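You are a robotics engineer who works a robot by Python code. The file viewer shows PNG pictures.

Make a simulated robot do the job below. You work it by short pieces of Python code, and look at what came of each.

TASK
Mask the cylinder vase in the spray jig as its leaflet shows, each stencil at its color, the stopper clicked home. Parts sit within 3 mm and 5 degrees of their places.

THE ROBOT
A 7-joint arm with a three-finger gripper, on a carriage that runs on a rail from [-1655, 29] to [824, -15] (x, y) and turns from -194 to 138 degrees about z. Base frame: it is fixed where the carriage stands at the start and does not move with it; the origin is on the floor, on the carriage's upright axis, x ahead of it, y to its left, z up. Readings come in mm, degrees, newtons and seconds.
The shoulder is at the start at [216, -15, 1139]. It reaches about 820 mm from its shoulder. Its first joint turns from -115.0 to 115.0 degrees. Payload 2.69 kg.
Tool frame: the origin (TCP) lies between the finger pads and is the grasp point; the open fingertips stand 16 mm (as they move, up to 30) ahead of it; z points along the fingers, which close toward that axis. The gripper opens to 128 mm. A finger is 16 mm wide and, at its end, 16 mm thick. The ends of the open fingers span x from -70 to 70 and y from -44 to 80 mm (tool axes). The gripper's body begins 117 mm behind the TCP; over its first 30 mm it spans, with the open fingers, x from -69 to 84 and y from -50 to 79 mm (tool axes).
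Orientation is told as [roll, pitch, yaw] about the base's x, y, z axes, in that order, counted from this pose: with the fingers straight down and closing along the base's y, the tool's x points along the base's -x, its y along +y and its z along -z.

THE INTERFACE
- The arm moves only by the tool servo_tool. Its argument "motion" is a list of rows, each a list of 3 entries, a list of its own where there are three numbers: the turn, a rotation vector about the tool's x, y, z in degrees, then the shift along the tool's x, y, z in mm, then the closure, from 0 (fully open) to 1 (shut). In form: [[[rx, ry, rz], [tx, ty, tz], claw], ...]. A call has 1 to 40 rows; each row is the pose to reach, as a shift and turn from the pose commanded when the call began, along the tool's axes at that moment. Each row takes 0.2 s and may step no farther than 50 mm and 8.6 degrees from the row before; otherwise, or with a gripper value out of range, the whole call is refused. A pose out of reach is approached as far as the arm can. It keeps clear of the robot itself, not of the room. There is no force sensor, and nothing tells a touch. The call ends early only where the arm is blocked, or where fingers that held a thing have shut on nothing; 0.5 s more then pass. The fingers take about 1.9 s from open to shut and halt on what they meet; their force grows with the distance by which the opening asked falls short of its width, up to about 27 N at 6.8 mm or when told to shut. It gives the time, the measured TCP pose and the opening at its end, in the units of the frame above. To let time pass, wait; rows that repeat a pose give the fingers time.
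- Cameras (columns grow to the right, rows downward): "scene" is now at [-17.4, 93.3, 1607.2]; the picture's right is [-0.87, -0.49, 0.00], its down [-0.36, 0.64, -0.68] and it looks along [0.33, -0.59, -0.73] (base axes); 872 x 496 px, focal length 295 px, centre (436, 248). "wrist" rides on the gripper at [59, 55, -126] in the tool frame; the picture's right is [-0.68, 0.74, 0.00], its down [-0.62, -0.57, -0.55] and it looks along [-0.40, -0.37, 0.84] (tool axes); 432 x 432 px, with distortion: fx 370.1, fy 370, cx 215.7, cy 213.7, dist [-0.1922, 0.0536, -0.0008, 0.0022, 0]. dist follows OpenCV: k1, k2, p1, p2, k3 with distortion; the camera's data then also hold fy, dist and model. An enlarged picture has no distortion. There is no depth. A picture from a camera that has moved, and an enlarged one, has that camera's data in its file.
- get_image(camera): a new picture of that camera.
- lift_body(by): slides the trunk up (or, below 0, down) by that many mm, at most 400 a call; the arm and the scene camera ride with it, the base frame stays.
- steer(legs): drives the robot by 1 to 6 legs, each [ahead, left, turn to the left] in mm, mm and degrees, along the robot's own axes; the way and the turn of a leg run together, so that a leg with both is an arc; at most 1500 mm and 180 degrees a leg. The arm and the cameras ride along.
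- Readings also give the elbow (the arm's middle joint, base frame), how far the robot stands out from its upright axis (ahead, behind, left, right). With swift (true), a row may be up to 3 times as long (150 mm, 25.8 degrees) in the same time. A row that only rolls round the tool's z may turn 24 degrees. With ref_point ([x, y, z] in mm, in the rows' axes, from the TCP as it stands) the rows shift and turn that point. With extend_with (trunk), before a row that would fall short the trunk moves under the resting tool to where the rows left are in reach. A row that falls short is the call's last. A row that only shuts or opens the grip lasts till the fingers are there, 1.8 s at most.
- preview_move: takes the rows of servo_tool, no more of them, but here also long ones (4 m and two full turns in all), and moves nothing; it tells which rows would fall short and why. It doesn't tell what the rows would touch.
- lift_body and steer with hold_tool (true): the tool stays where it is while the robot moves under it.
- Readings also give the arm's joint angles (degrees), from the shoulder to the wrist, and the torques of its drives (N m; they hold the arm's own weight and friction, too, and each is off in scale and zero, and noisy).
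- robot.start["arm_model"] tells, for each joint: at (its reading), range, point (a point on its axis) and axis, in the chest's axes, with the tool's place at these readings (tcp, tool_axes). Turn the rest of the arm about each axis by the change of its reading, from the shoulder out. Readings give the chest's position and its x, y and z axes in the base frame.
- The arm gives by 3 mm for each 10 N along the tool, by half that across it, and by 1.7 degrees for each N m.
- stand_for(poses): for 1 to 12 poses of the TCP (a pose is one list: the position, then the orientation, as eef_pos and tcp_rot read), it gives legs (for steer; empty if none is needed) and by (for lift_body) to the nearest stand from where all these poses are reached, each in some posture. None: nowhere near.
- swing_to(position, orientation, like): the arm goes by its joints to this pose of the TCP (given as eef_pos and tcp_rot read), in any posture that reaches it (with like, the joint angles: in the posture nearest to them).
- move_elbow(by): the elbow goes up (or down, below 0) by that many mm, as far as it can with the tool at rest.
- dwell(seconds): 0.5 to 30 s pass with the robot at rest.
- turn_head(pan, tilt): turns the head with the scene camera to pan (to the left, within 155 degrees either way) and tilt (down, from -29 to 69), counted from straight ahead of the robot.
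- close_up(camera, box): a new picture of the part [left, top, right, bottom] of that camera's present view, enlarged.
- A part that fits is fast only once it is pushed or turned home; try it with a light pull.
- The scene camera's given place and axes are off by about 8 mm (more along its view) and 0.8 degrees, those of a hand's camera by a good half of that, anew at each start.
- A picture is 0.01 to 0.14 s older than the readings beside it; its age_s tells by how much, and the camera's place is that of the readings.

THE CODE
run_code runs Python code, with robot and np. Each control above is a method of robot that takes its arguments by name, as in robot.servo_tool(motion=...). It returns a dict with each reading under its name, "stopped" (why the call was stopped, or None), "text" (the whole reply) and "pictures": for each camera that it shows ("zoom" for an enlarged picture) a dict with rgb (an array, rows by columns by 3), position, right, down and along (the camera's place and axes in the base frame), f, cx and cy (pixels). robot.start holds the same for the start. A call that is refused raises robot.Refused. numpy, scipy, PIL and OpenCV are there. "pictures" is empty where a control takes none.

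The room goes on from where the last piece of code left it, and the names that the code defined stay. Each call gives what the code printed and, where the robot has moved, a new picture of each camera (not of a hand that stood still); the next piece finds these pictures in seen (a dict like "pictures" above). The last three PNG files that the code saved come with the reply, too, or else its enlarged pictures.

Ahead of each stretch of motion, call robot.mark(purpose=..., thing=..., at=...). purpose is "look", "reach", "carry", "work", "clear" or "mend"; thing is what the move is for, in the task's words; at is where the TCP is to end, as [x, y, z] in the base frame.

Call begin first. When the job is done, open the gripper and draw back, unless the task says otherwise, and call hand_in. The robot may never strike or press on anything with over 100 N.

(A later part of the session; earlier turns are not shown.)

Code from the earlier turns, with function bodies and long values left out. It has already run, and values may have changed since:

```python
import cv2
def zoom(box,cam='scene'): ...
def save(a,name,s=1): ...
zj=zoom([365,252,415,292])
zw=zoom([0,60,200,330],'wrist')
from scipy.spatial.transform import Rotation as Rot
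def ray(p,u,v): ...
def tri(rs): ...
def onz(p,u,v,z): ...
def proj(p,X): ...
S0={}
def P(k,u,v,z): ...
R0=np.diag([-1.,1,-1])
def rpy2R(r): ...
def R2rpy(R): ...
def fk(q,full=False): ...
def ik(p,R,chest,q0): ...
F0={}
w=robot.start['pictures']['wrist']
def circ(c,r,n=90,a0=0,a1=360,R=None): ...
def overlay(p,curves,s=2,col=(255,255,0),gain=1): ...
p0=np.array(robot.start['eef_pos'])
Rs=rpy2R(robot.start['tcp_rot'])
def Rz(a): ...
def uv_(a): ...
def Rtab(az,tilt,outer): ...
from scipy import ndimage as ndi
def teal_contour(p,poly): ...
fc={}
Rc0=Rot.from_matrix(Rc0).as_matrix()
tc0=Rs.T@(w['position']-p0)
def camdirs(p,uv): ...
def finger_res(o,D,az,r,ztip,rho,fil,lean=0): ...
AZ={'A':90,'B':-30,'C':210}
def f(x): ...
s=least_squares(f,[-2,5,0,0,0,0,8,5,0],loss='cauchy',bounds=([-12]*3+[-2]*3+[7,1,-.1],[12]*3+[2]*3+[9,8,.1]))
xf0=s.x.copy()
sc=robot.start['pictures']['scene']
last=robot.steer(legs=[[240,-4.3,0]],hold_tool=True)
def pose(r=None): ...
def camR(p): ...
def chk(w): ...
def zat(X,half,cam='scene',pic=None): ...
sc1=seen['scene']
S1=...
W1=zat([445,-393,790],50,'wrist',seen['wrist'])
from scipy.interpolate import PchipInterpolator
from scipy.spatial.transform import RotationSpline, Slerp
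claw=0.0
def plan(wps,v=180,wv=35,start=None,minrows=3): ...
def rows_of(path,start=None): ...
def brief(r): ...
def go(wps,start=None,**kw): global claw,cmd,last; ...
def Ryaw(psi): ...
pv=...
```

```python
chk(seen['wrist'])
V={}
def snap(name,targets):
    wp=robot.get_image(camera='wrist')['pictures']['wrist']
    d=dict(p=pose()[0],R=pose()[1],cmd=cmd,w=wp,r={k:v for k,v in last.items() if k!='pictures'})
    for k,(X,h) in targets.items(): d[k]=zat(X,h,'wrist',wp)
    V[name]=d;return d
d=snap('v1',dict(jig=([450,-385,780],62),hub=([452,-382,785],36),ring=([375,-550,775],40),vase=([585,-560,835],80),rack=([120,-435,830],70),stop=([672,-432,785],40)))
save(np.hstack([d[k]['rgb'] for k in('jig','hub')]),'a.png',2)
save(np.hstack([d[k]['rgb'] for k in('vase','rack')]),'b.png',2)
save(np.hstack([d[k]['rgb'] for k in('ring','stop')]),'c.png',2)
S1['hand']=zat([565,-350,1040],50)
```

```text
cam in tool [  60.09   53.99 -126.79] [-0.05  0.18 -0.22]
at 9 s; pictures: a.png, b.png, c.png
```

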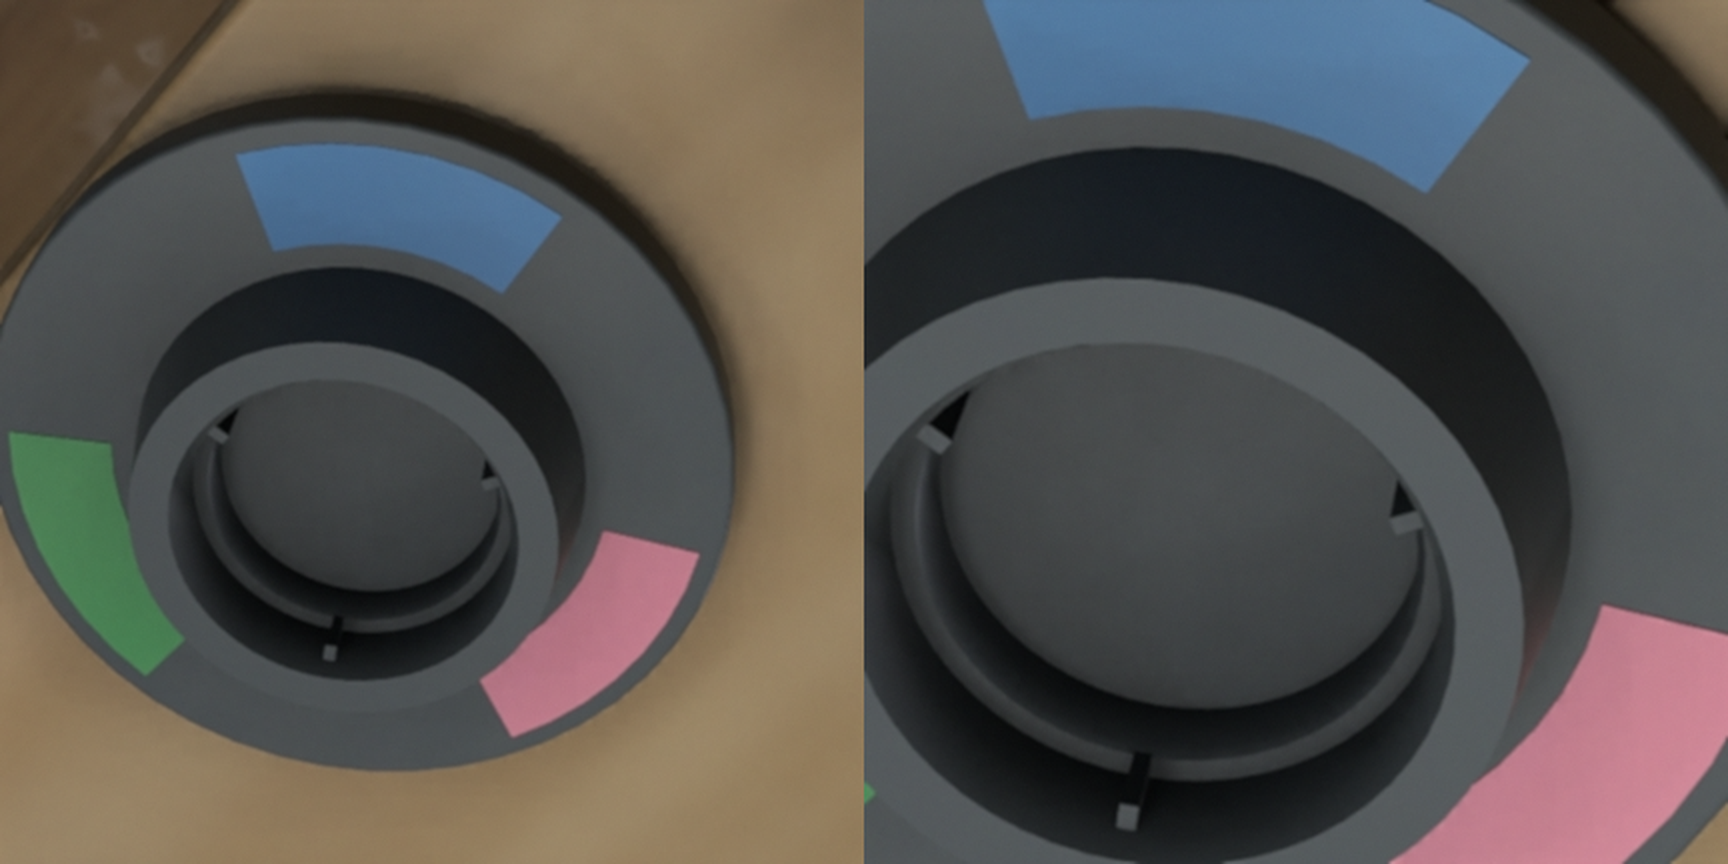

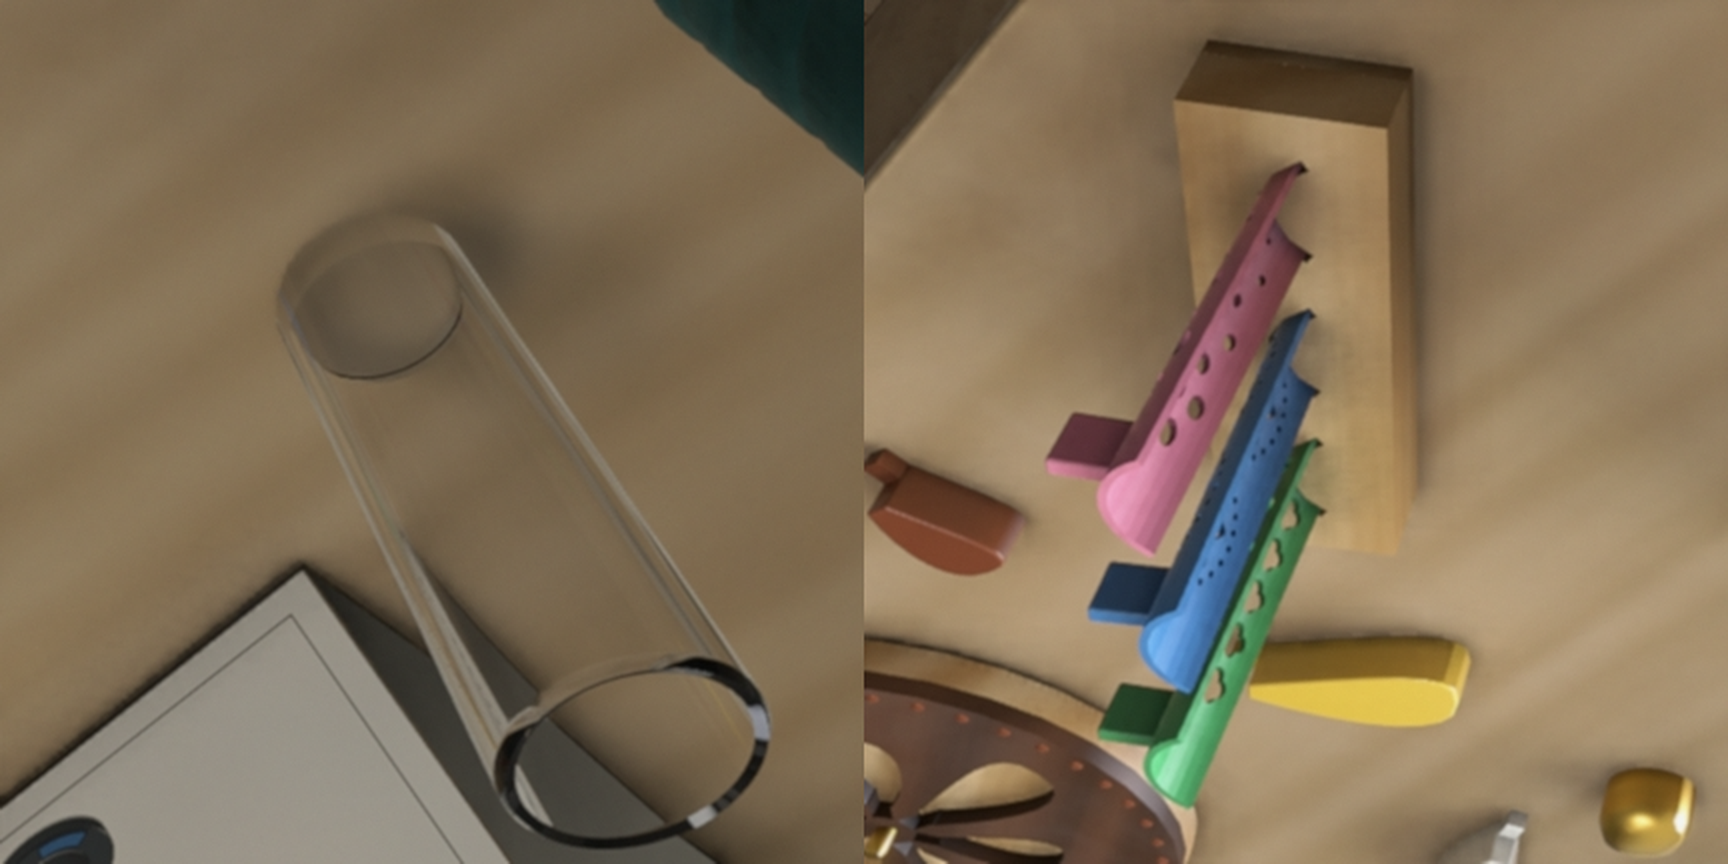

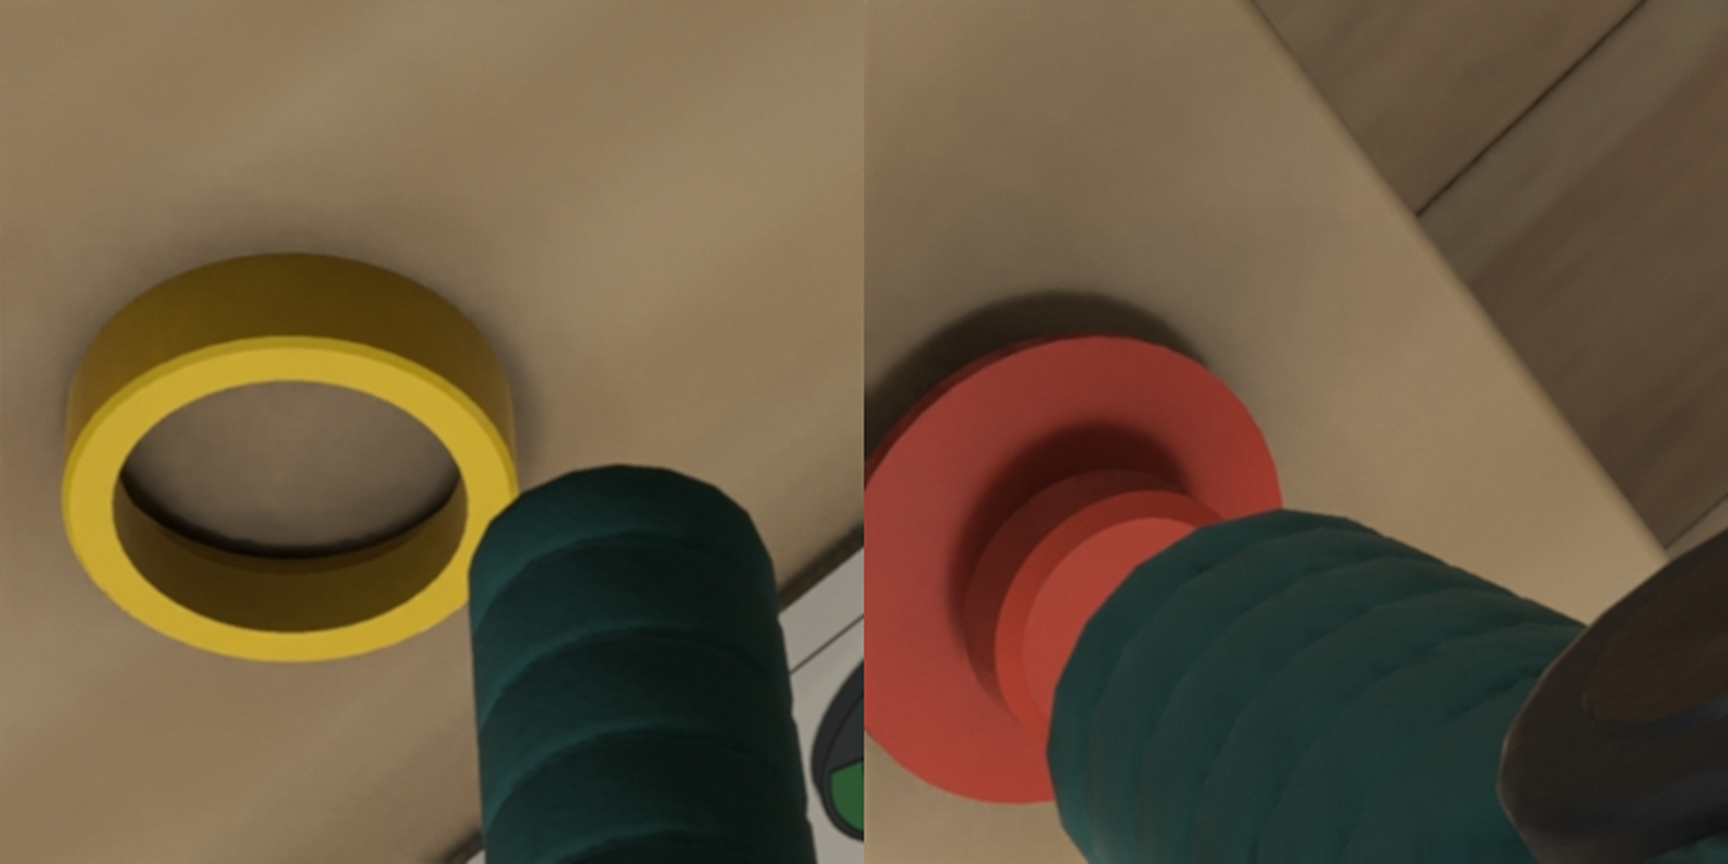

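```python
TC=np.array([59.3,54.6,-126.2]); RC=Rot.from_rotvec(np.radians([-0.03,0.03,-0.06])).as_matrix()@Rc0
def RV(v): return cv2.Rodrigues(np.radians(np.array(v,float)))[0]
PR={};SG={};M={}
def addp(n,v,sg=None):
    M[n]=np.atleast_1d(np.array(v,float)).copy();PR[n]=M[n].copy();SG[n]=np.broadcast_to(np.array(50. if sg is None else sg,float),M[n].shape).copy()
addp('wm',np.zeros(6),[4]*3+[.5]*3);addp('sm',np.zeros(6),[10]*3+[.8]*3)
M['wm'][:]=np.r_[tc0+xf0[:3]-TC,xf0[3:6]]
VW={}
def add_wview(n,p,R,wp):
    R2=camR(wp)@RC.T; Rm=Rot.from_matrix([R,R2]).mean().as_matrix()
    VW[n]=('w',(p+wp['position']-Rm@TC)/2,Rm);addp('d_'+n,np.zeros(6),[.45]*3+[.08]*3)
def add_sview(n,sp):
    VW[n]=('s',np.array(sp['position']),camR(sp));addp('d_'+n,np.zeros(6),[.6]*3+[.1]*3)
def toolpose(n,m=None):
    m=m or M;_,p,R=VW[n];d=m['d_'+n];return p+d[:3],RV(d[3:])@R
def cam(n,pic,m=None):
    m=m or M
    if n=='tool': o=TC+m['wm'][:3];C=RV(m['wm'][3:])@RC
    else:
        p,R=toolpose(n,m)
        if VW[n][0]=='w': o=p+R@(TC+m['wm'][:3]);C=R@RV(m['wm'][3:])@RC
        else: o=p+m['sm'][:3];C=RV(m['sm'][3:])@R
    q=dict(pic);q.update(position=o,right=C[:,0],down=C[:,1],along=C[:,2]);return q
add_wview('w0',p0,Rs,w);add_wview('w1',np.array([576.3,-130.5,1072.7]),rpy2R([0,0,.2]),W1);add_wview('v1',d['p'],d['R'],d['w'])
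add_sview('s0',sc);add_sview('s1',sc1)
OBS={}
def addpt(key,n,pic,fn,uv,sg=1.0): OBS[key]=dict(n=n,pic=pic,fn=fn,uv=np.atleast_2d(np.array(uv,float)),nrm=None,sg=sg)
def obsres(o,m):
    if 'custom' in o: return o['custom'](m)
    e=proj(cam(o['n'],o['pic'],m),o['fn'](m))-o['uv']
    return (e.ravel() if o['nrm'] is None else (e*o['nrm']).sum(1))/o['sg']
class Tr(dict):
    def __getitem__(s,k): s.used.add(k);return dict.__getitem__(s,k)
def solve(names=None,keys=None,it=8,verbose=False):
    keys=keys or list(OBS);dep={}
    for k in keys:
        t=Tr(M);t.used=set();obsres(OBS[k],t);dep[k]=t.used
    names=[n for n in (names or M) if any(n in dep[k] for k in keys)]
    keys=[k for k in keys if dep[k]&set(names)]
    off=dict(zip(names,np.cumsum([0]+[len(M[n]) for n in names])));N=sum(len(M[n]) for n in names)
    for _ in range(it):
        H=np.zeros((N,N));g=np.zeros(N)
        for n in names:
            i=np.arange(len(M[n]))+off[n];H[i,i]+=1/SG[n]**2;g[i]+=(M[n]-PR[n])/SG[n]**2
        for k in keys:
            r=obsres(OBS[k],M);cols=[];idx=[]
            for n in dep[k]:
                if n not in off: continue
                for j in range(len(M[n])):
                    M[n][j]+=1e-3;cols.append((obsres(OBS[k],M)-r)/1e-3);M[n][j]-=1e-3;idx.append(off[n]+j)
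            Jm=np.stack(cols,1);sc_=max(1.0*OBS[k].get('rob',1),1.5*np.median(abs(r)));wt=1/(1+(r/sc_)**2)
            H[np.ix_(idx,idx)]+=Jm.T@(Jm*wt[:,None]);g[idx]+=Jm.T@(r*wt)
        dx=-np.linalg.solve(H,g)
        for n in names: M[n]+=dx[off[n]:off[n]+len(M[n])]
        if abs(dx).max()<0.01: break
    sd=np.sqrt(np.diag(np.linalg.inv(H)))
    global SD;SD={n:sd[off[n]:off[n]+len(M[n])] for n in names}
    if verbose: print({k:round(float(np.median(abs(obsres(OBS[k],M)))*OBS[k].get('sg',1)),2) for k in keys})
def show(*ns):
    for n in ns: print(n,M[n],'+-',SD.get(n))
def edge(key,n,pic,cf,t,rng=5,thr=3,sg=1.0,noteal=True):
    """cf(m,t)->3D pts; find image edges along normals"""
    c=cam(n,pic);t=np.array(t,float);uv=proj(c,cf(M,t));tg=proj(c,cf(M,t+1e-3))-uv
    nr=np.stack([-tg[:,1],tg[:,0]],1);nr/=np.linalg.norm(nr,axis=1)[:,None]
    if '_g' not in pic: pic['_g']=cv2.GaussianBlur(pic['rgb'].astype(np.float32),(0,0),0.7)
    a=pic['_g'];ss=np.arange(-rng-1,rng+1.01,0.25);Q=uv[:,None]+ss[None,:,None]*nr[:,None]-0.5
    pf=np.stack([ndi.map_coordinates(a[...,i],[Q[...,1],Q[...,0]],order=1,mode='nearest') for i in range(3)],-1)
    gr=np.linalg.norm(ndi.gaussian_filter1d(pf,3,axis=1,order=1),axis=2)*4;gr[:,:4]=0;gr[:,-4:]=0
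    i=gr.argmax(1);ok=(gr.max(1)>thr)&(i>4)&(i<len(ss)-5)&(Q.min((1,2))>0)&(Q[...,0].max(1)<a.shape[1]-1)&(Q[...,1].max(1)<a.shape[0]-1)
    if noteal: ok&=~((pf[...,1]>1.3*pf[...,0]+3)&(pf[...,2]>0.78*pf[...,1])&(pf[...,2]<1.1*pf[...,1])).any(1)
    OBS.pop(key,None)
    if ok.sum()>=2:
        tt=t[ok];OBS[key]=dict(n=n,pic=pic,fn=lambda m:cf(m,tt),uv=(uv+ss[i][:,None]*nr)[ok],nrm=nr[ok],sg=sg*max(1,np.sqrt(ok.sum()/12)),rob=0.6)
def arc(c,r,t): t=np.radians(np.atleast_1d(t));return np.stack([c[0]+r*np.cos(t),c[1]+r*np.sin(t),c[2]+0*t+0*r],1)
# finger outlines
addp('fing',[72,16,7.9,3,0.02],[.15,.5,.3,2,.03]);FD={k:camdirs(F0[k],fc[k][::16]) for k in 'ABC'}
OBS['fing']=dict(custom=lambda m:np.concatenate([finger_res(TC+m['wm'][:3],FD[k]@(RV(m['wm'][3:])@RC).T,AZ[k],*m['fing']) for k in 'ABC'])/0.3)
addp('jig',[452,-382,775,35]);addp('patch',[40,56,28])
def pc(i,o,s): return lambda m:arc(m['jig'],m['patch'][o],m['jig'][3]+120*i+s*m['patch'][2])
def pcs(L): return lambda m:np.vstack([pc(*l)(m) for l in L])
addpt('p_v1','v1',d['jig'],pcs([(0,1,1),(0,0,1),(0,1,-1),(0,0,-1),(1,1,-1),(1,0,-1),(1,1,1),(2,1,-1),(2,1,1),(2,0,1)]),np.array([(236,155),(273,250),(561,217),(503,293),(9,432),(111,444),(147,676),(512,738),(699,553),(604,531)])/2)
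addpt('p_s1','s1',S1['jig'],pcs([(0,1,1),(0,0,1),(0,1,-1),(0,0,-1),(1,1,-1),(1,0,-1),(1,1,1),(1,0,1),(2,1,-1),(2,1,1)]),np.array([(449,476),(507,451),(446,306),(505,329),(678,589),(671,531),(848,496),(792,465),(829,278),(656,201)])/1.5)
addpt('p_s0','s0',zj,pcs([(0,1,1),(0,0,1),(0,1,-1),(1,1,-1),(1,0,-1),(1,1,1),(1,0,1),(2,1,-1),(2,1,1)]),np.array([(371,469),(452,439),(403,266),(646,603),(648,533),(883,492),(818,455),(904,235),(694,141)])/1.5)
addpt('p_w0','w0',zw,pcs([(1,1,-1),(1,0,-1),(0,1,1),(0,0,1),(2,1,1)]),np.array([(57,102),(62,155),(241,253),(193,258),(73,424)])/2.5)
# rack corners
addp('rack',[190,-365,765,211,210,56,24])
def rk(L):
    def f(m):
        x=m['rack'];return np.array([x[:3]+a*x[4]*uv_(x[3])+b*x[5]*uv_(x[3]+90)+[0,0,c*x[6]] for a,b,c in L])
    return f
addpt('r_s0','s0',S0['rack'],rk([(0,0,0),(1,0,0),(0,0,1),(1,0,1),(0,1,1),(1,1,1)]),np.array([(138,648),(1152,632),(142,592),(1172,577),(128,363),(1118,348)])/1.5,1.5)
addpt('r_v1','v1',d['rack'],rk([(0,0,0),(0,1,0),(0,0,1),(0,1,1),(1,1,1)]),(np.array([(1208,41),(1412,68),(1175,99),(1388,128),(1396,555)])-[864,0])/2,1.5)
solve(it=20,verbose=True);show('wm','sm','jig','patch','rack','fing',*['d_'+n for n in VW])
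```

```text
{'fing': 0.17, 'p_v1': 0.2, 'p_s1': 0.14, 'p_s0': 0.31, 'p_w0': 0.32, 'r_s0': 0.21, 'r_v1': 0.29}
wm [ 1.99 -0.58  0.85 -0.04  0.5   0.29] +- [0.32 0.44 1.07 0.16 0.1  0.06]
sm [-5.56 16.6  -1.31  0.24  0.41 -0.1 ] +- [4.46 4.06 4.05 0.24 0.21 0.17]
jig [ 433.91 -375.23  773.8    30.37] +- [0.84 0.85 2.32 0.13]
patch [40.05 55.9  26.03] +- [0.23 0.3  0.08]
rack [ 173.71 -356.2   762.21  210.5   209.52   55.67   21.3 ] +- [1.97 1.06 2.68 0.18 1.27 0.52 0.62]
fing [71.99 15.98  7.89  2.56  0.02] +- [0.14 0.5  0.06 1.16 0.01]
d_w0 [ 0.04 -0.07  0.04 -0.02 -0.01  0.01] +- [0.43 0.44 0.44 0.08 0.08 0.08]
d_w1 [0. 0. 0. 0. 0. 0.] +- None
d_v1 [-0.03  0.04 -0.03  0.01 -0.01  0.  ] +- [0.44 0.44 0.44 0.08 0.08 0.08]
d_s0 [ 0.    0.04  0.   -0.01 -0.    0.  ] +- [0.59 0.58 0.59 0.08 0.08 0.09]
d_s1 [-0.02  0.02 -0.01  0.01  0.01 -0.  ] +- [0.59 0.58 0.59 0.08 0.08 0.09]
at 9 s; pictures: none, as the robot has not moved
```

```python
def oncirc(key,n,pic,cr,uv,sg=1.0):
    """clicked pixels lying on a level circle cr(m)->(centre,r)"""
    uv=np.array(uv,float)
    def f(m):
        c,r=cr(m);Q=proj(cam(n,pic,m),arc(c,r,np.arange(0,361,2.)))
        i=np.linalg.norm((Q[None,:-1]+Q[None,1:])/2-uv[:,None],axis=2).argmin(1);t=Q[i+1]-Q[i];t/=np.linalg.norm(t,axis=1)[:,None]
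        e=uv-Q[i];return (e[:,0]*t[:,1]-e[:,1]*t[:,0])/sg
    OBS[key]=dict(custom=f,sg=sg)
addp('vase0',[566,-551]);addp('vase',[22,155,20,7])
vtop=lambda m:(np.r_[m['vase0'],m['rack'][2]+m['vase'][1]],m['vase'][0])
vtopi=lambda m:(np.r_[m['vase0'],m['rack'][2]+m['vase'][1]],m['vase'][2])
vbot=lambda m:(np.r_[m['vase0'],m['rack'][2]],m['vase'][0])
vflo=lambda m:(np.r_[m['vase0'],m['rack'][2]+m['vase'][3]],m['vase'][2])
oncirc('vt_v1','v1',d['vase'],vtop,np.array([(494,770),(540,835),(610,848),(700,829),(757,777),(771,725),(745,676),(690,656)])/2)
oncirc('vi_v1','v1',d['vase'],vtopi,np.array([(511,770),(560,827),(620,834),(690,816),(753,735),(735,690),(670,670),(580,693)])/2)
oncirc('vb_v1','v1',d['vase'],vbot,np.array([(277,305),(300,250),(345,219),(395,210),(435,222)])/2,1.5)
oncirc('vf_v1','v1',d['vase'],vflo,np.array([(305,350),(335,373),(365,378),(410,366),(445,338),(461,305)])/2)
oncirc('vt_s1','s1',S1['vase'],vtop,np.array([(577,172),(657,109),(746,170),(660,228),(600,127),(722,128)])/1.5,1.5)
oncirc('vb_s1','s1',S1['vase'],vbot,np.array([(655,605),(600,590),(710,587)])/1.5,1.5)
oncirc('vt_s0','s0',S0['vase'],vtop,np.array([(503,188),(590,127),(664,172),(530,143),(645,140)])/1.5,1.5)
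addp('col',[33,26,22,36,60]);addp('ledge',[24.5,22.5,10,22.5,0])
cto=lambda m:(m['jig'][:3]+[0,0,m['col'][2]],m['col'][0])
cti=lambda m:(m['jig'][:3]+[0,0,m['col'][2]],m['col'][1])
cba=lambda m:(m['jig'][:3],m['col'][3])
cpl=lambda m:(m['jig'][:3],m['col'][4])
oncirc('cto_v1','v1',d['jig'],cto,np.array([(130,510),(330,341),(558,540),(350,712),(200,385),(490,405)])/2)
oncirc('cti_v1','v1',d['jig'],cti,np.array([(168,515),(330,379),(520,545),(350,680)])/2)
oncirc('cba_v1','v1',d['jig'],cba,np.array([(340,267),(586,485),(200,320),(510,335)])/2)
addp('ring0',[357,-540]);addp('ring',[29,22.6,16])
rti=lambda m:(np.r_[m['ring0'],m['rack'][2]+m['ring'][2]],m['ring'][1])
rbo=lambda m:(np.r_[m['ring0'],m['rack'][2]],m['ring'][0])
rto=lambda m:(np.r_[m['ring0'],m['rack'][2]+m['ring'][2]-0.8],m['ring'][0])
oncirc('rti_v1','v1',d['ring'],rti,np.array([(113,500),(290,380),(468,505),(290,632)])/2)
oncirc('rbo_v1','v1',d['ring'],rbo,np.array([(290,252),(110,325),(470,328)])/2)
oncirc('rti_s0','s0',S0['ring'],rti,np.array([(531,368),(641,282),(751,368),(641,448)])/1.5)
solve(it=15)
def facing(n,c,half,back=False,k=40):
    o=toolpose(n)[0] if VW[n][0]=='s' else cam(n,{})['position'];a=np.degrees(np.arctan2(o[1]-c[1],o[0]-c[0]))+180*back
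    return np.linspace(a-half,a+half,k)
def ecirc(key,n,pic,cr,half=175,back=False,**kw): edge(key,n,pic,lambda m,t:arc(*cr(m),t),facing(n,cr(M)[0],half,back),**kw)
def jigedges(n,pic,rng=3,inner=True):
    ecirc('cto_'+n,n,pic,cto,70,rng=rng);ecirc('cba_'+n,n,pic,cba,70,rng=rng)
    if inner: ecirc('cti_'+n,n,pic,cti,120,True,rng=rng)
    for i in range(3):
        edge(f'po{i}_'+n,n,pic,lambda m,t,i=i:arc(m['jig'],m['patch'][1],m['jig'][3]+120*i+t),np.linspace(-23,23,12),rng=rng,noteal=i==2)
        for s_ in (-1,1):
            edge(f'ps{i}{s_}_'+n,n,pic,lambda m,t,i=i,s_=s_:arc(m['jig'],t,m['jig'][3]+120*i+s_*m['patch'][2]),np.linspace(46,54.5,5),rng=rng,noteal=i==2)
for n,pic in(('v1',d['jig']),('s0',zj),('s1',S1['jig']),('w1',W1),('w0',F0['B'])): jigedges(n,pic)
for n,pic in(('v1',d['ring']),('s0',S0['ring']),('s1',S1['ring'])):
    ecirc('rti_'+n,n,pic,rti,rng=4);ecirc('rbo_'+n,n,pic,rbo,70,rng=4)
solve(it=15,verbose=True);show('wm','sm','jig','patch','col','rack','vase0','vase','ring0','ring')
T360=np.arange(0,361,4.)
save(np.hstack([overlay(cam('v1',d['vase']),[arc(*c(M),T360) for c in(vtop,vbot,vflo)]),overlay(cam('v1',d['hub']),[arc(*c(M),T360) for c in(cto,cti,cba)]+[arc(M['jig'][:3],22.5,T360)],gain=2)]),'a.png')
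```

```text
{'fing': 0.19, 'p_v1': 0.22, 'p_s1': 0.18, 'p_s0': 0.43, 'p_w0': 0.5, 'r_s0': 0.24, 'r_v1': 0.28, 'vt_v1': 0.52, 'vi_v1': 0.49, 'vb_v1': 0.27, 'vf_v1': 0.25, 'vt_s1': 0.4, 'vb_s1': 0.17, 'vt_s0': 0.79, 'cto_v1': 0.11, 'cba_v1': 0.1, 'cti_v1': 0.05, 'po0_v1': 0.07, 'ps0-1_v1': 0.19, 'ps01_v1': 0.0, 'po1_v1': 0.05, 'ps1-1_v1': 0.15, 'ps11_v1': 0.01, 'po2_v1': 0.25, 'ps2-1_v1': 0.21, 'ps21_v1': 0.12, 'cto_s0': 0.21, 'cba_s0': 0.29, 'cti_s0': 0.14, 'po0_s0': 0.12, 'ps0-1_s0': 0.02, 'ps01_s0': 0.23, 'po1_s0': 0.14, 'ps1-1_s0': 0.14, 'ps11_s0': 0.03, 'po2_s0': 0.07, 'ps2-1_s0': 0.19, 'ps21_s0': 0.01, 'cto_s1': 0.07, 'cba_s1': 0.14, 'cti_s1': 0.1, 'po0_s1': 0.01, 'ps0-1_s1': 0.09, 'ps01_s1': 0.06, 'po1_s1': 0.27, 'ps1-1_s1': 0.02, 'ps11_s1': 0.03, 'po2_s1': 0.02, 'ps2-1_s1': 0.11, 'ps21_s1': 0.31, 'cto_w1': 0.07, 'cba_w1': 0.11, 'cti_w1': 0.06, 'po0_w1': 0.1, 'ps0-1_w1': 0.03, 'ps01_w1': 0.01, 'ps1-1_w1': 0.41, 'ps21_w1': 0.01, 'cto_w0': 0.06, 'cba_w0': 0.13, 'cti_w0': 0.11, 'po0_w0': 0.16, 'ps0-1_w0': 0.12, 'ps21_w0': 0.04, 'rti_v1': 0.08, 'rbo_v1': 0.11, 'rti_s0': 0.14, 'rbo_s0': 0.12, 'rti_s1': 0.08, 'rbo_s1': 0.11}
wm [ 2.08 -0.79  0.81 -0.11  0.47  0.27] +- [0.26 0.26 0.98 0.08 0.07 0.05]
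sm [-7.46 17.29 -2.17  0.19  0.32 -0.07] +- [2.36 1.74 2.36 0.11 0.11 0.12]
jig [ 433.95 -375.58  773.16   30.36] +- [0.61 0.63 1.49 0.09]
patch [40.12 55.94 26.06] +- [0.17 0.18 0.04]
col [33.05 26.87 19.59 36.07 60.  ] +- [ 0.13  0.1   0.15  0.13 50.  ]
rack [ 173.47 -356.66  760.93  210.5   209.67   55.71   21.46] +- [1.36 0.82 1.57 0.14 0.83 0.45 0.48]
vase0 [ 561.69 -549.29] +- [0.52 1.15]
vase [ 22.09 148.41  18.93   7.01] +- [0.16 0.69 0.17 0.71]
ring0 [ 355.03 -537.74] +- [0.85 1.13]
ring [29.01 22.55 15.91] +- [0.19 0.09 0.27]
at 9 s; pictures: a.png
```

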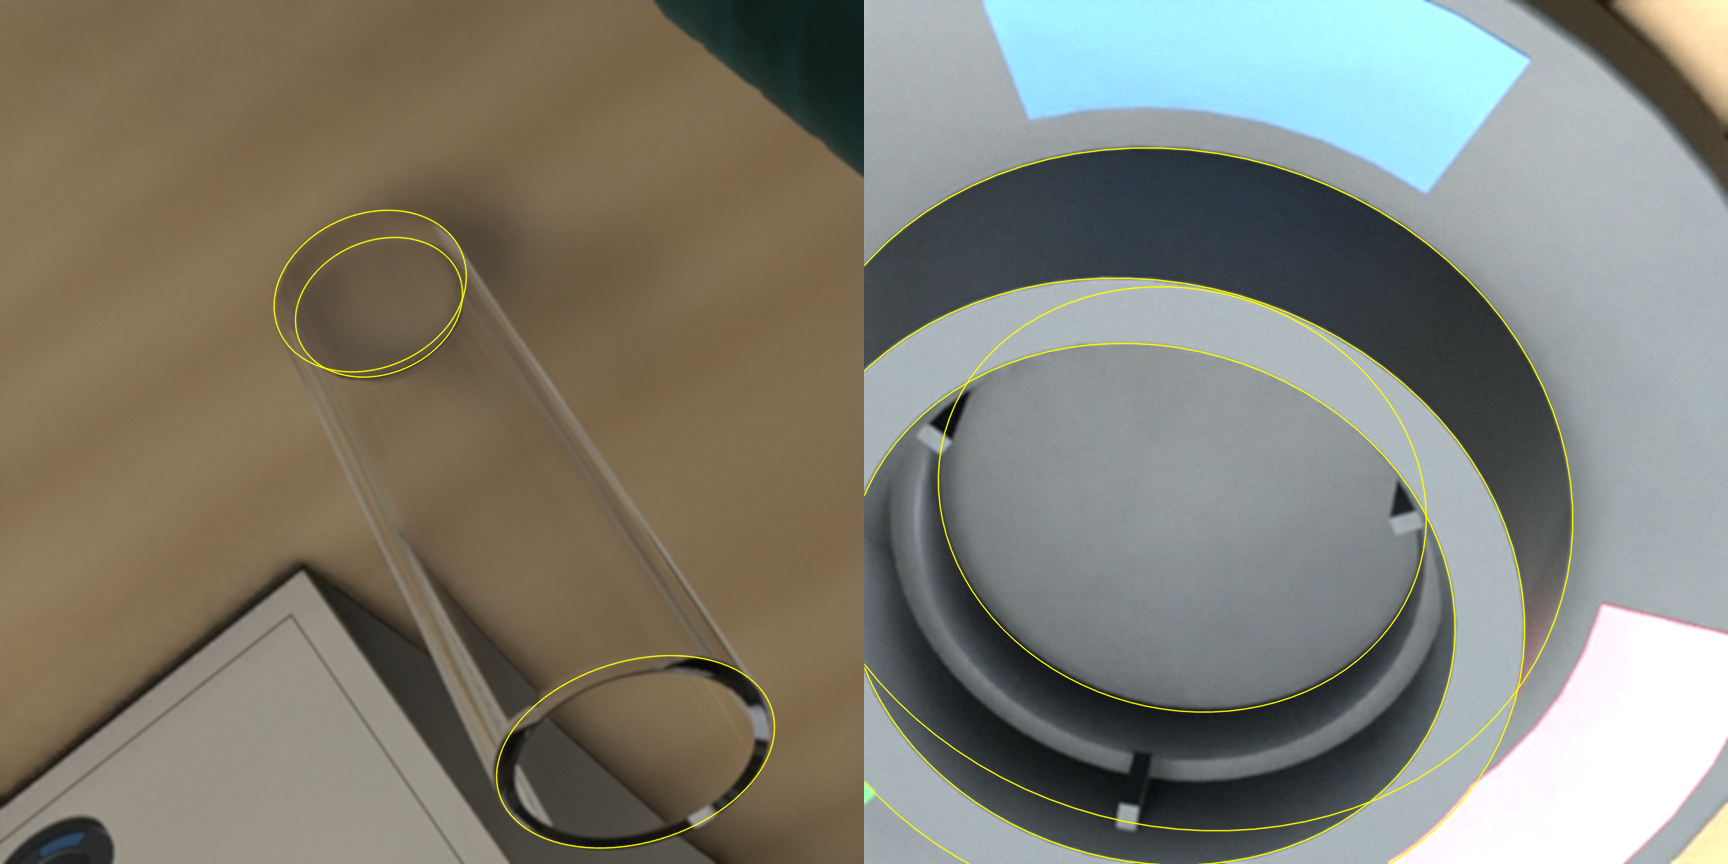

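```python
chain=(np.array([565,-350,1000.]),Ryaw(-95));LOG=[]
def go(wps,start=None,**kw):
    global last,claw,cmd,chain
    st=start or pose();path=plan(wps,start=st,**kw);rows=rows_of(path,st)
    last=robot.servo_tool(motion=rows);claw=path[-1][2];cmd=path[-1][:2]
    chain=(chain[0]+chain[1]@rows[-1][1],chain[1]@RV(rows[-1][0]));brief(last)
    p,R=pose();LOG.append((chain,(p,R)));print('meas-chain',p-chain[0],Rot.from_matrix(R@chain[1].T).as_rotvec(degrees=True));return last
def snap(name,targets):
    wp=robot.get_image(camera='wrist')['pictures']['wrist']
    d=dict(p=pose()[0],R=pose()[1],cmd=chain,w=wp,r={k:v for k,v in last.items() if k!='pictures'})
    add_wview(name,d['p'],d['R'],wp)
    for k,(X,h) in targets.items(): d[k]=zat(X,h,'wrist',cam(name,wp))
    V[name]=d;return d
robot.mark(purpose='reach',thing='cylinder vase',at=[561.7,-549.3,908])
go([([562,-480,985],Ryaw(-95),0.25),([561.7,-549.3,962],Ryaw(-95),0.38)],start=chain)
d=snap('v2',dict(top=([561.7,-549.3,909],58),bot=([561.7,-549.3,765],40),ring=([355,-538,770],40),jig=([434,-376,780],70),rack=([110,-425,830],75)))
chk(d['w'])
save(np.hstack([overlay(cam('v2',d[k]),[arc(*c(M),T360) for c in(vtop,vtopi,vbot,vflo)]) for k in('top','bot')]),'a.png')
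save(np.hstack([overlay(cam('v2',d[k]),[arc(*c(M),T360) for c in(rti,rbo)]) for k in('ring','rack')]),'b.png')
```

```text
{'stopped': None, 'time_s': 11.1, 'eef_pos': [559.7, -550.1, 961.2], 'tcp_rot': [-0.3, 0.2, -95.0], 'gripper_width': 78.6, 'joint angles': [38.7, 34.1, 50.8, 65.7, -21.2, 75.0, 1.4], 'joint torques': [0.08, 0.37, -15.71, -6.39, 0.05, -0.17, 0.08], 'chest position': [238.6, -5.0, 1158.4]}
meas-chain [-2.  -0.8 -0.8] [0.23 0.28 0.  ]
cam in tool [  60.87   53.27 -127.27] [-0.11 -0.08 -0.08]
at 11 s; pictures: scene, wrist, a.png, b.png
```

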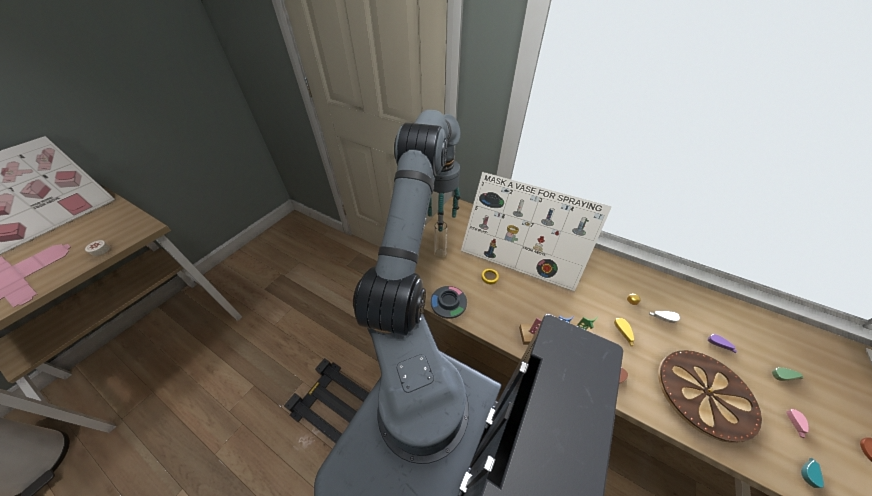

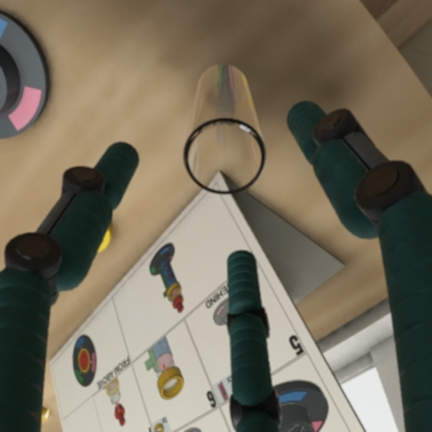

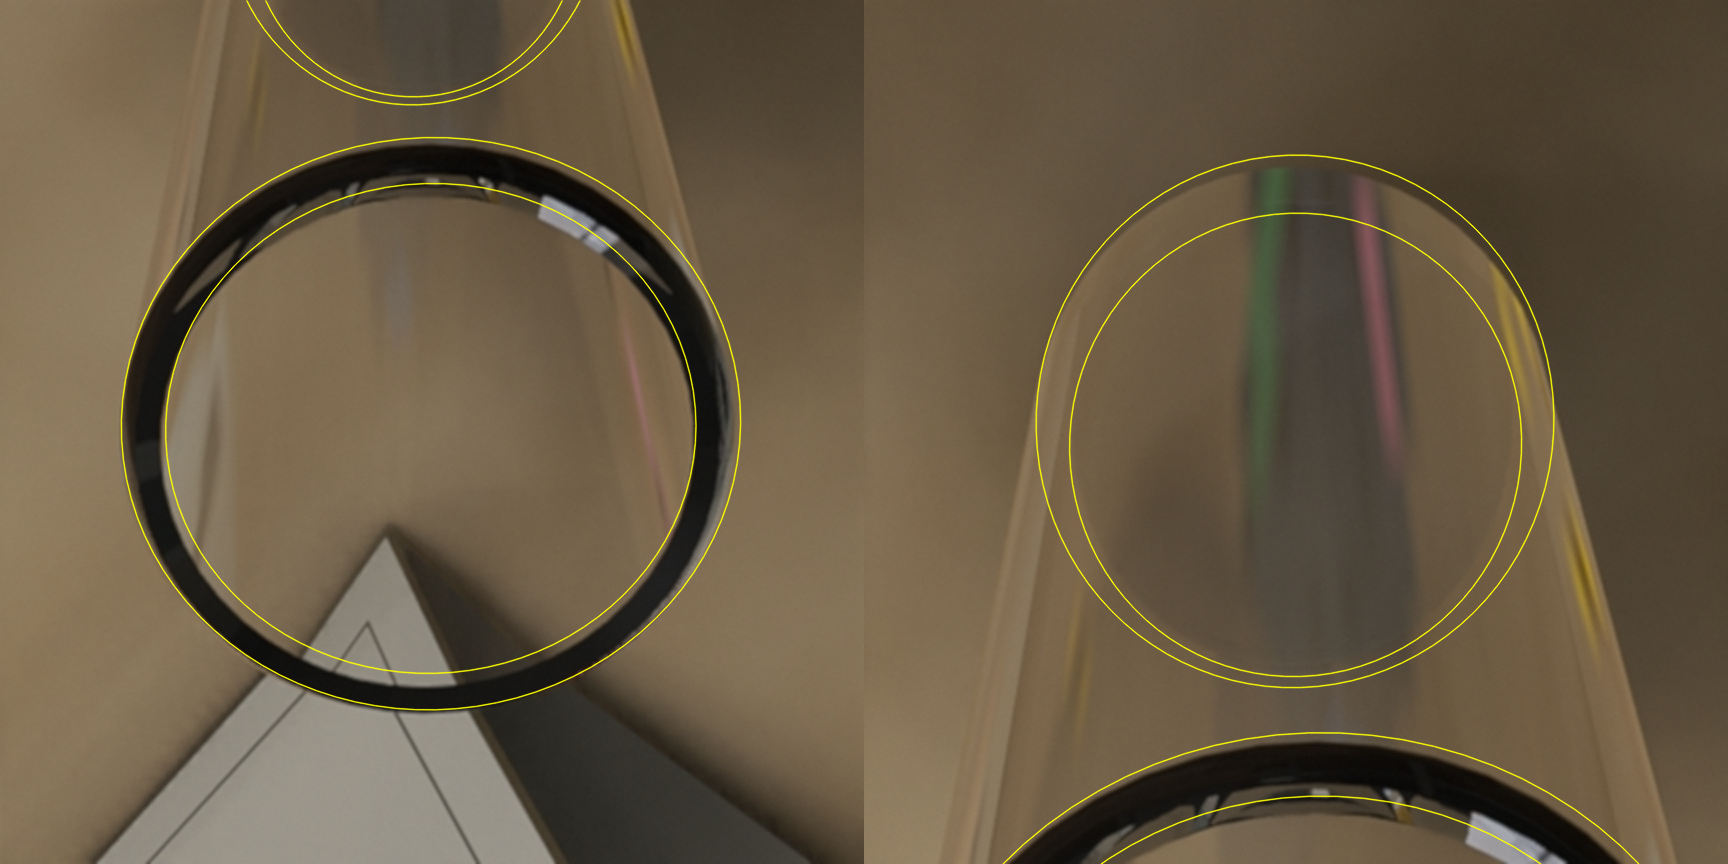

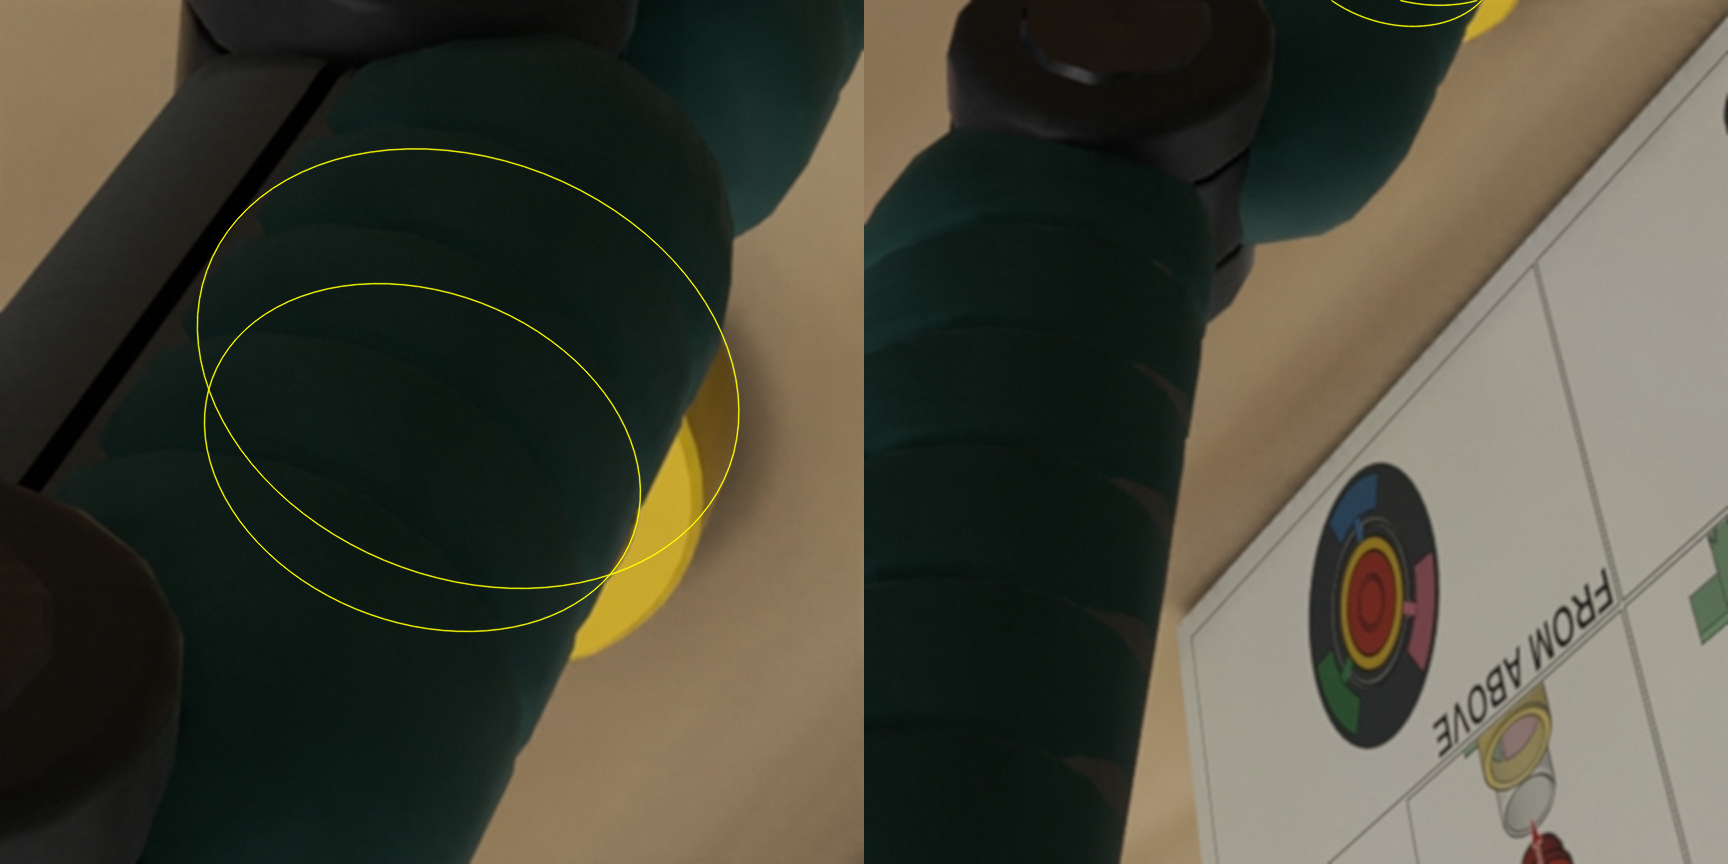

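```python
for n in VW:
    if VW[n][0]=='w': SG['d_'+n][:3]=0.6
_aw=add_wview
def add_wview(n,p,R,wp): _aw(n,p,R,wp);SG['d_'+n][:3]=0.6
vtop=lambda m:(np.r_[m['vase0'],m['rack'][2]+m['vase'][1]-1],m['vase'][0]-0.05)
oncirc('vt_v2','v2',d['top'],vtop,np.array([(123,430),(430,143),(736,430),(425,714),(200,240),(655,237)])/2)
oncirc('vi_v2','v2',d['top'],vtopi,np.array([(162,435),(430,197),(696,435),(425,687)])/2,2)
jigedges('v2',d['jig'],4)
addp('leaf',[500,-612,780])
addpt('l_v2','v2',d['top'],lambda m:m['leaf'],np.array([(368,622)])/2,.5)
addpt('l_v1','v1',V['v1']['vase'],lambda m:m['leaf'],np.array([(291,615)])/2,.5)
addpt('l_s1','s1',S1['vase'],lambda m:m['leaf'],np.array([(962,487)])/1.5,.7)
addpt('l_s0','s0',S0['vase'],lambda m:m['leaf'],np.array([(938,510)])/1.5,.7)
solve(it=15);show('wm','sm','jig','col','rack','vase0','vase',*['d_'+n for n in VW])
p,R=toolpose('v2');print(p,R2rpy(R),fk(last['joint angles'])[0]+last['chest position'],R2rpy(fk(last['joint angles'])[1]))
p,R=toolpose('v1');r=V['v1']['r'];print(p,R2rpy(R),fk(r['joint angles'])[0]+r['chest position'],R2rpy(fk(r['joint angles'])[1]))
```

```text
wm [ 2.11 -0.7   0.87 -0.09  0.45  0.29] +- [0.24 0.24 0.99 0.07 0.07 0.05]
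sm [-7.86 16.26 -1.46  0.26  0.32 -0.06] +- [1.94 1.55 2.07 0.11 0.11 0.11]
jig [ 433.85 -375.74  772.89   30.34] +- [0.49 0.44 1.27 0.07]
col [33.04 26.88 19.61 36.08 60.  ] +- [ 0.1   0.08  0.13  0.09 50.  ]
rack [ 173.29 -356.98  760.42  210.5   209.78   55.75   21.45] +- [0.99 0.65 1.32 0.13 0.64 0.43 0.48]
vase0 [ 561.44 -549.59] +- [0.43 0.66]
vase [ 22.08 148.73  19.06   6.79] +- [0.1  0.56 0.13 0.66]
d_w0 [-0.03 -0.07  0.09 -0.01  0.    0.01] +- [0.47 0.51 0.54 0.07 0.07 0.07]
d_w1 [-0.02  0.04  0.03  0.01 -0.01 -0.01] +- [0.47 0.51 0.53 0.07 0.07 0.06]
d_v1 [-0.28 -0.22 -0.04  0.08 -0.1   0.06] +- [0.4  0.41 0.46 0.06 0.06 0.06]
d_s0 [ 0.03 -0.04 -0.05 -0.    0.   -0.01] +- [0.57 0.54 0.56 0.07 0.07 0.07]
d_s1 [-0.06  0.1   0.05  0.01  0.    0.01] +- [0.57 0.54 0.56 0.07 0.08 0.07]
d_v2 [ 0.37  0.18 -0.07 -0.08  0.1  -0.09] +- [0.43 0.53 0.45 0.07 0.06 0.06]
[ 559.52 -549.15  961.68] [ -0.35   0.05 -95.08] [ 558.76 -550.92  960.17] [ -0.22   0.04 -95.1 ]
[ 565.31 -349.16  999.01] [  0.     0.26 -95.26] [ 564.94 -350.72  996.64] [ -0.04   0.2  -95.42]
at 11 s; pictures: none, as the robot has not moved
```

```python
def grip(c):
    global last,claw
    last=robot.servo_tool(motion=[[[0,0,0],[0,0,0],c]]);claw=c;brief(last)
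robot.mark(purpose='reach',thing='cylinder vase',at=[561.4,-549.6,908])
go([([561.4,-549.6,908],Ryaw(-95),0.45)],start=toolpose('v2'),v=90)
grip(0.70)
d=snap('v3',dict(top=([561.4,-549.6,895],110),bot=([561.4,-549.6,765],42)))
save(np.hstack([overlay(cam('v3',d[k]),[arc(*c(M),T360) for c in(vtop,vbot)]) for k in('top','bot')]),'a.png')
zs=zat([570,-565,920],36);save(zs['rgb'],'b.png',1.5)
```

```text
{'stopped': None, 'time_s': 12.4, 'eef_pos': [562.9, -550.7, 906.3], 'tcp_rot': [0.2, 0.2, -95.0], 'gripper_width': 70.4, 'joint angles': [36.8, 36.4, 56.8, 66.9, -17.7, 66.1, 3.7], 'joint torques': [0.03, 0.18, -16.18, -5.94, 0.06, -0.19, 0.02], 'chest position': [238.7, -5.2, 1158.4]}
meas-chain [-1.   -0.87 -2.03] [ 0.27  0.13 -0.08]
{'stopped': None, 'time_s': 13.7, 'eef_pos': [562.6, -550.7, 906.8], 'tcp_rot': [0.2, 0.1, -95.1], 'gripper_width': 43.1, 'joint angles': [36.8, 36.5, 56.7, 67.0, -17.7, 66.0, 3.7], 'joint torques': [0.22, 0.17, -16.0, -5.91, 0.06, -0.14, 0.01], 'chest position': [238.5, -5.2, 1158.4]}
at 14 s; pictures: scene, wrist, a.png, b.png
```

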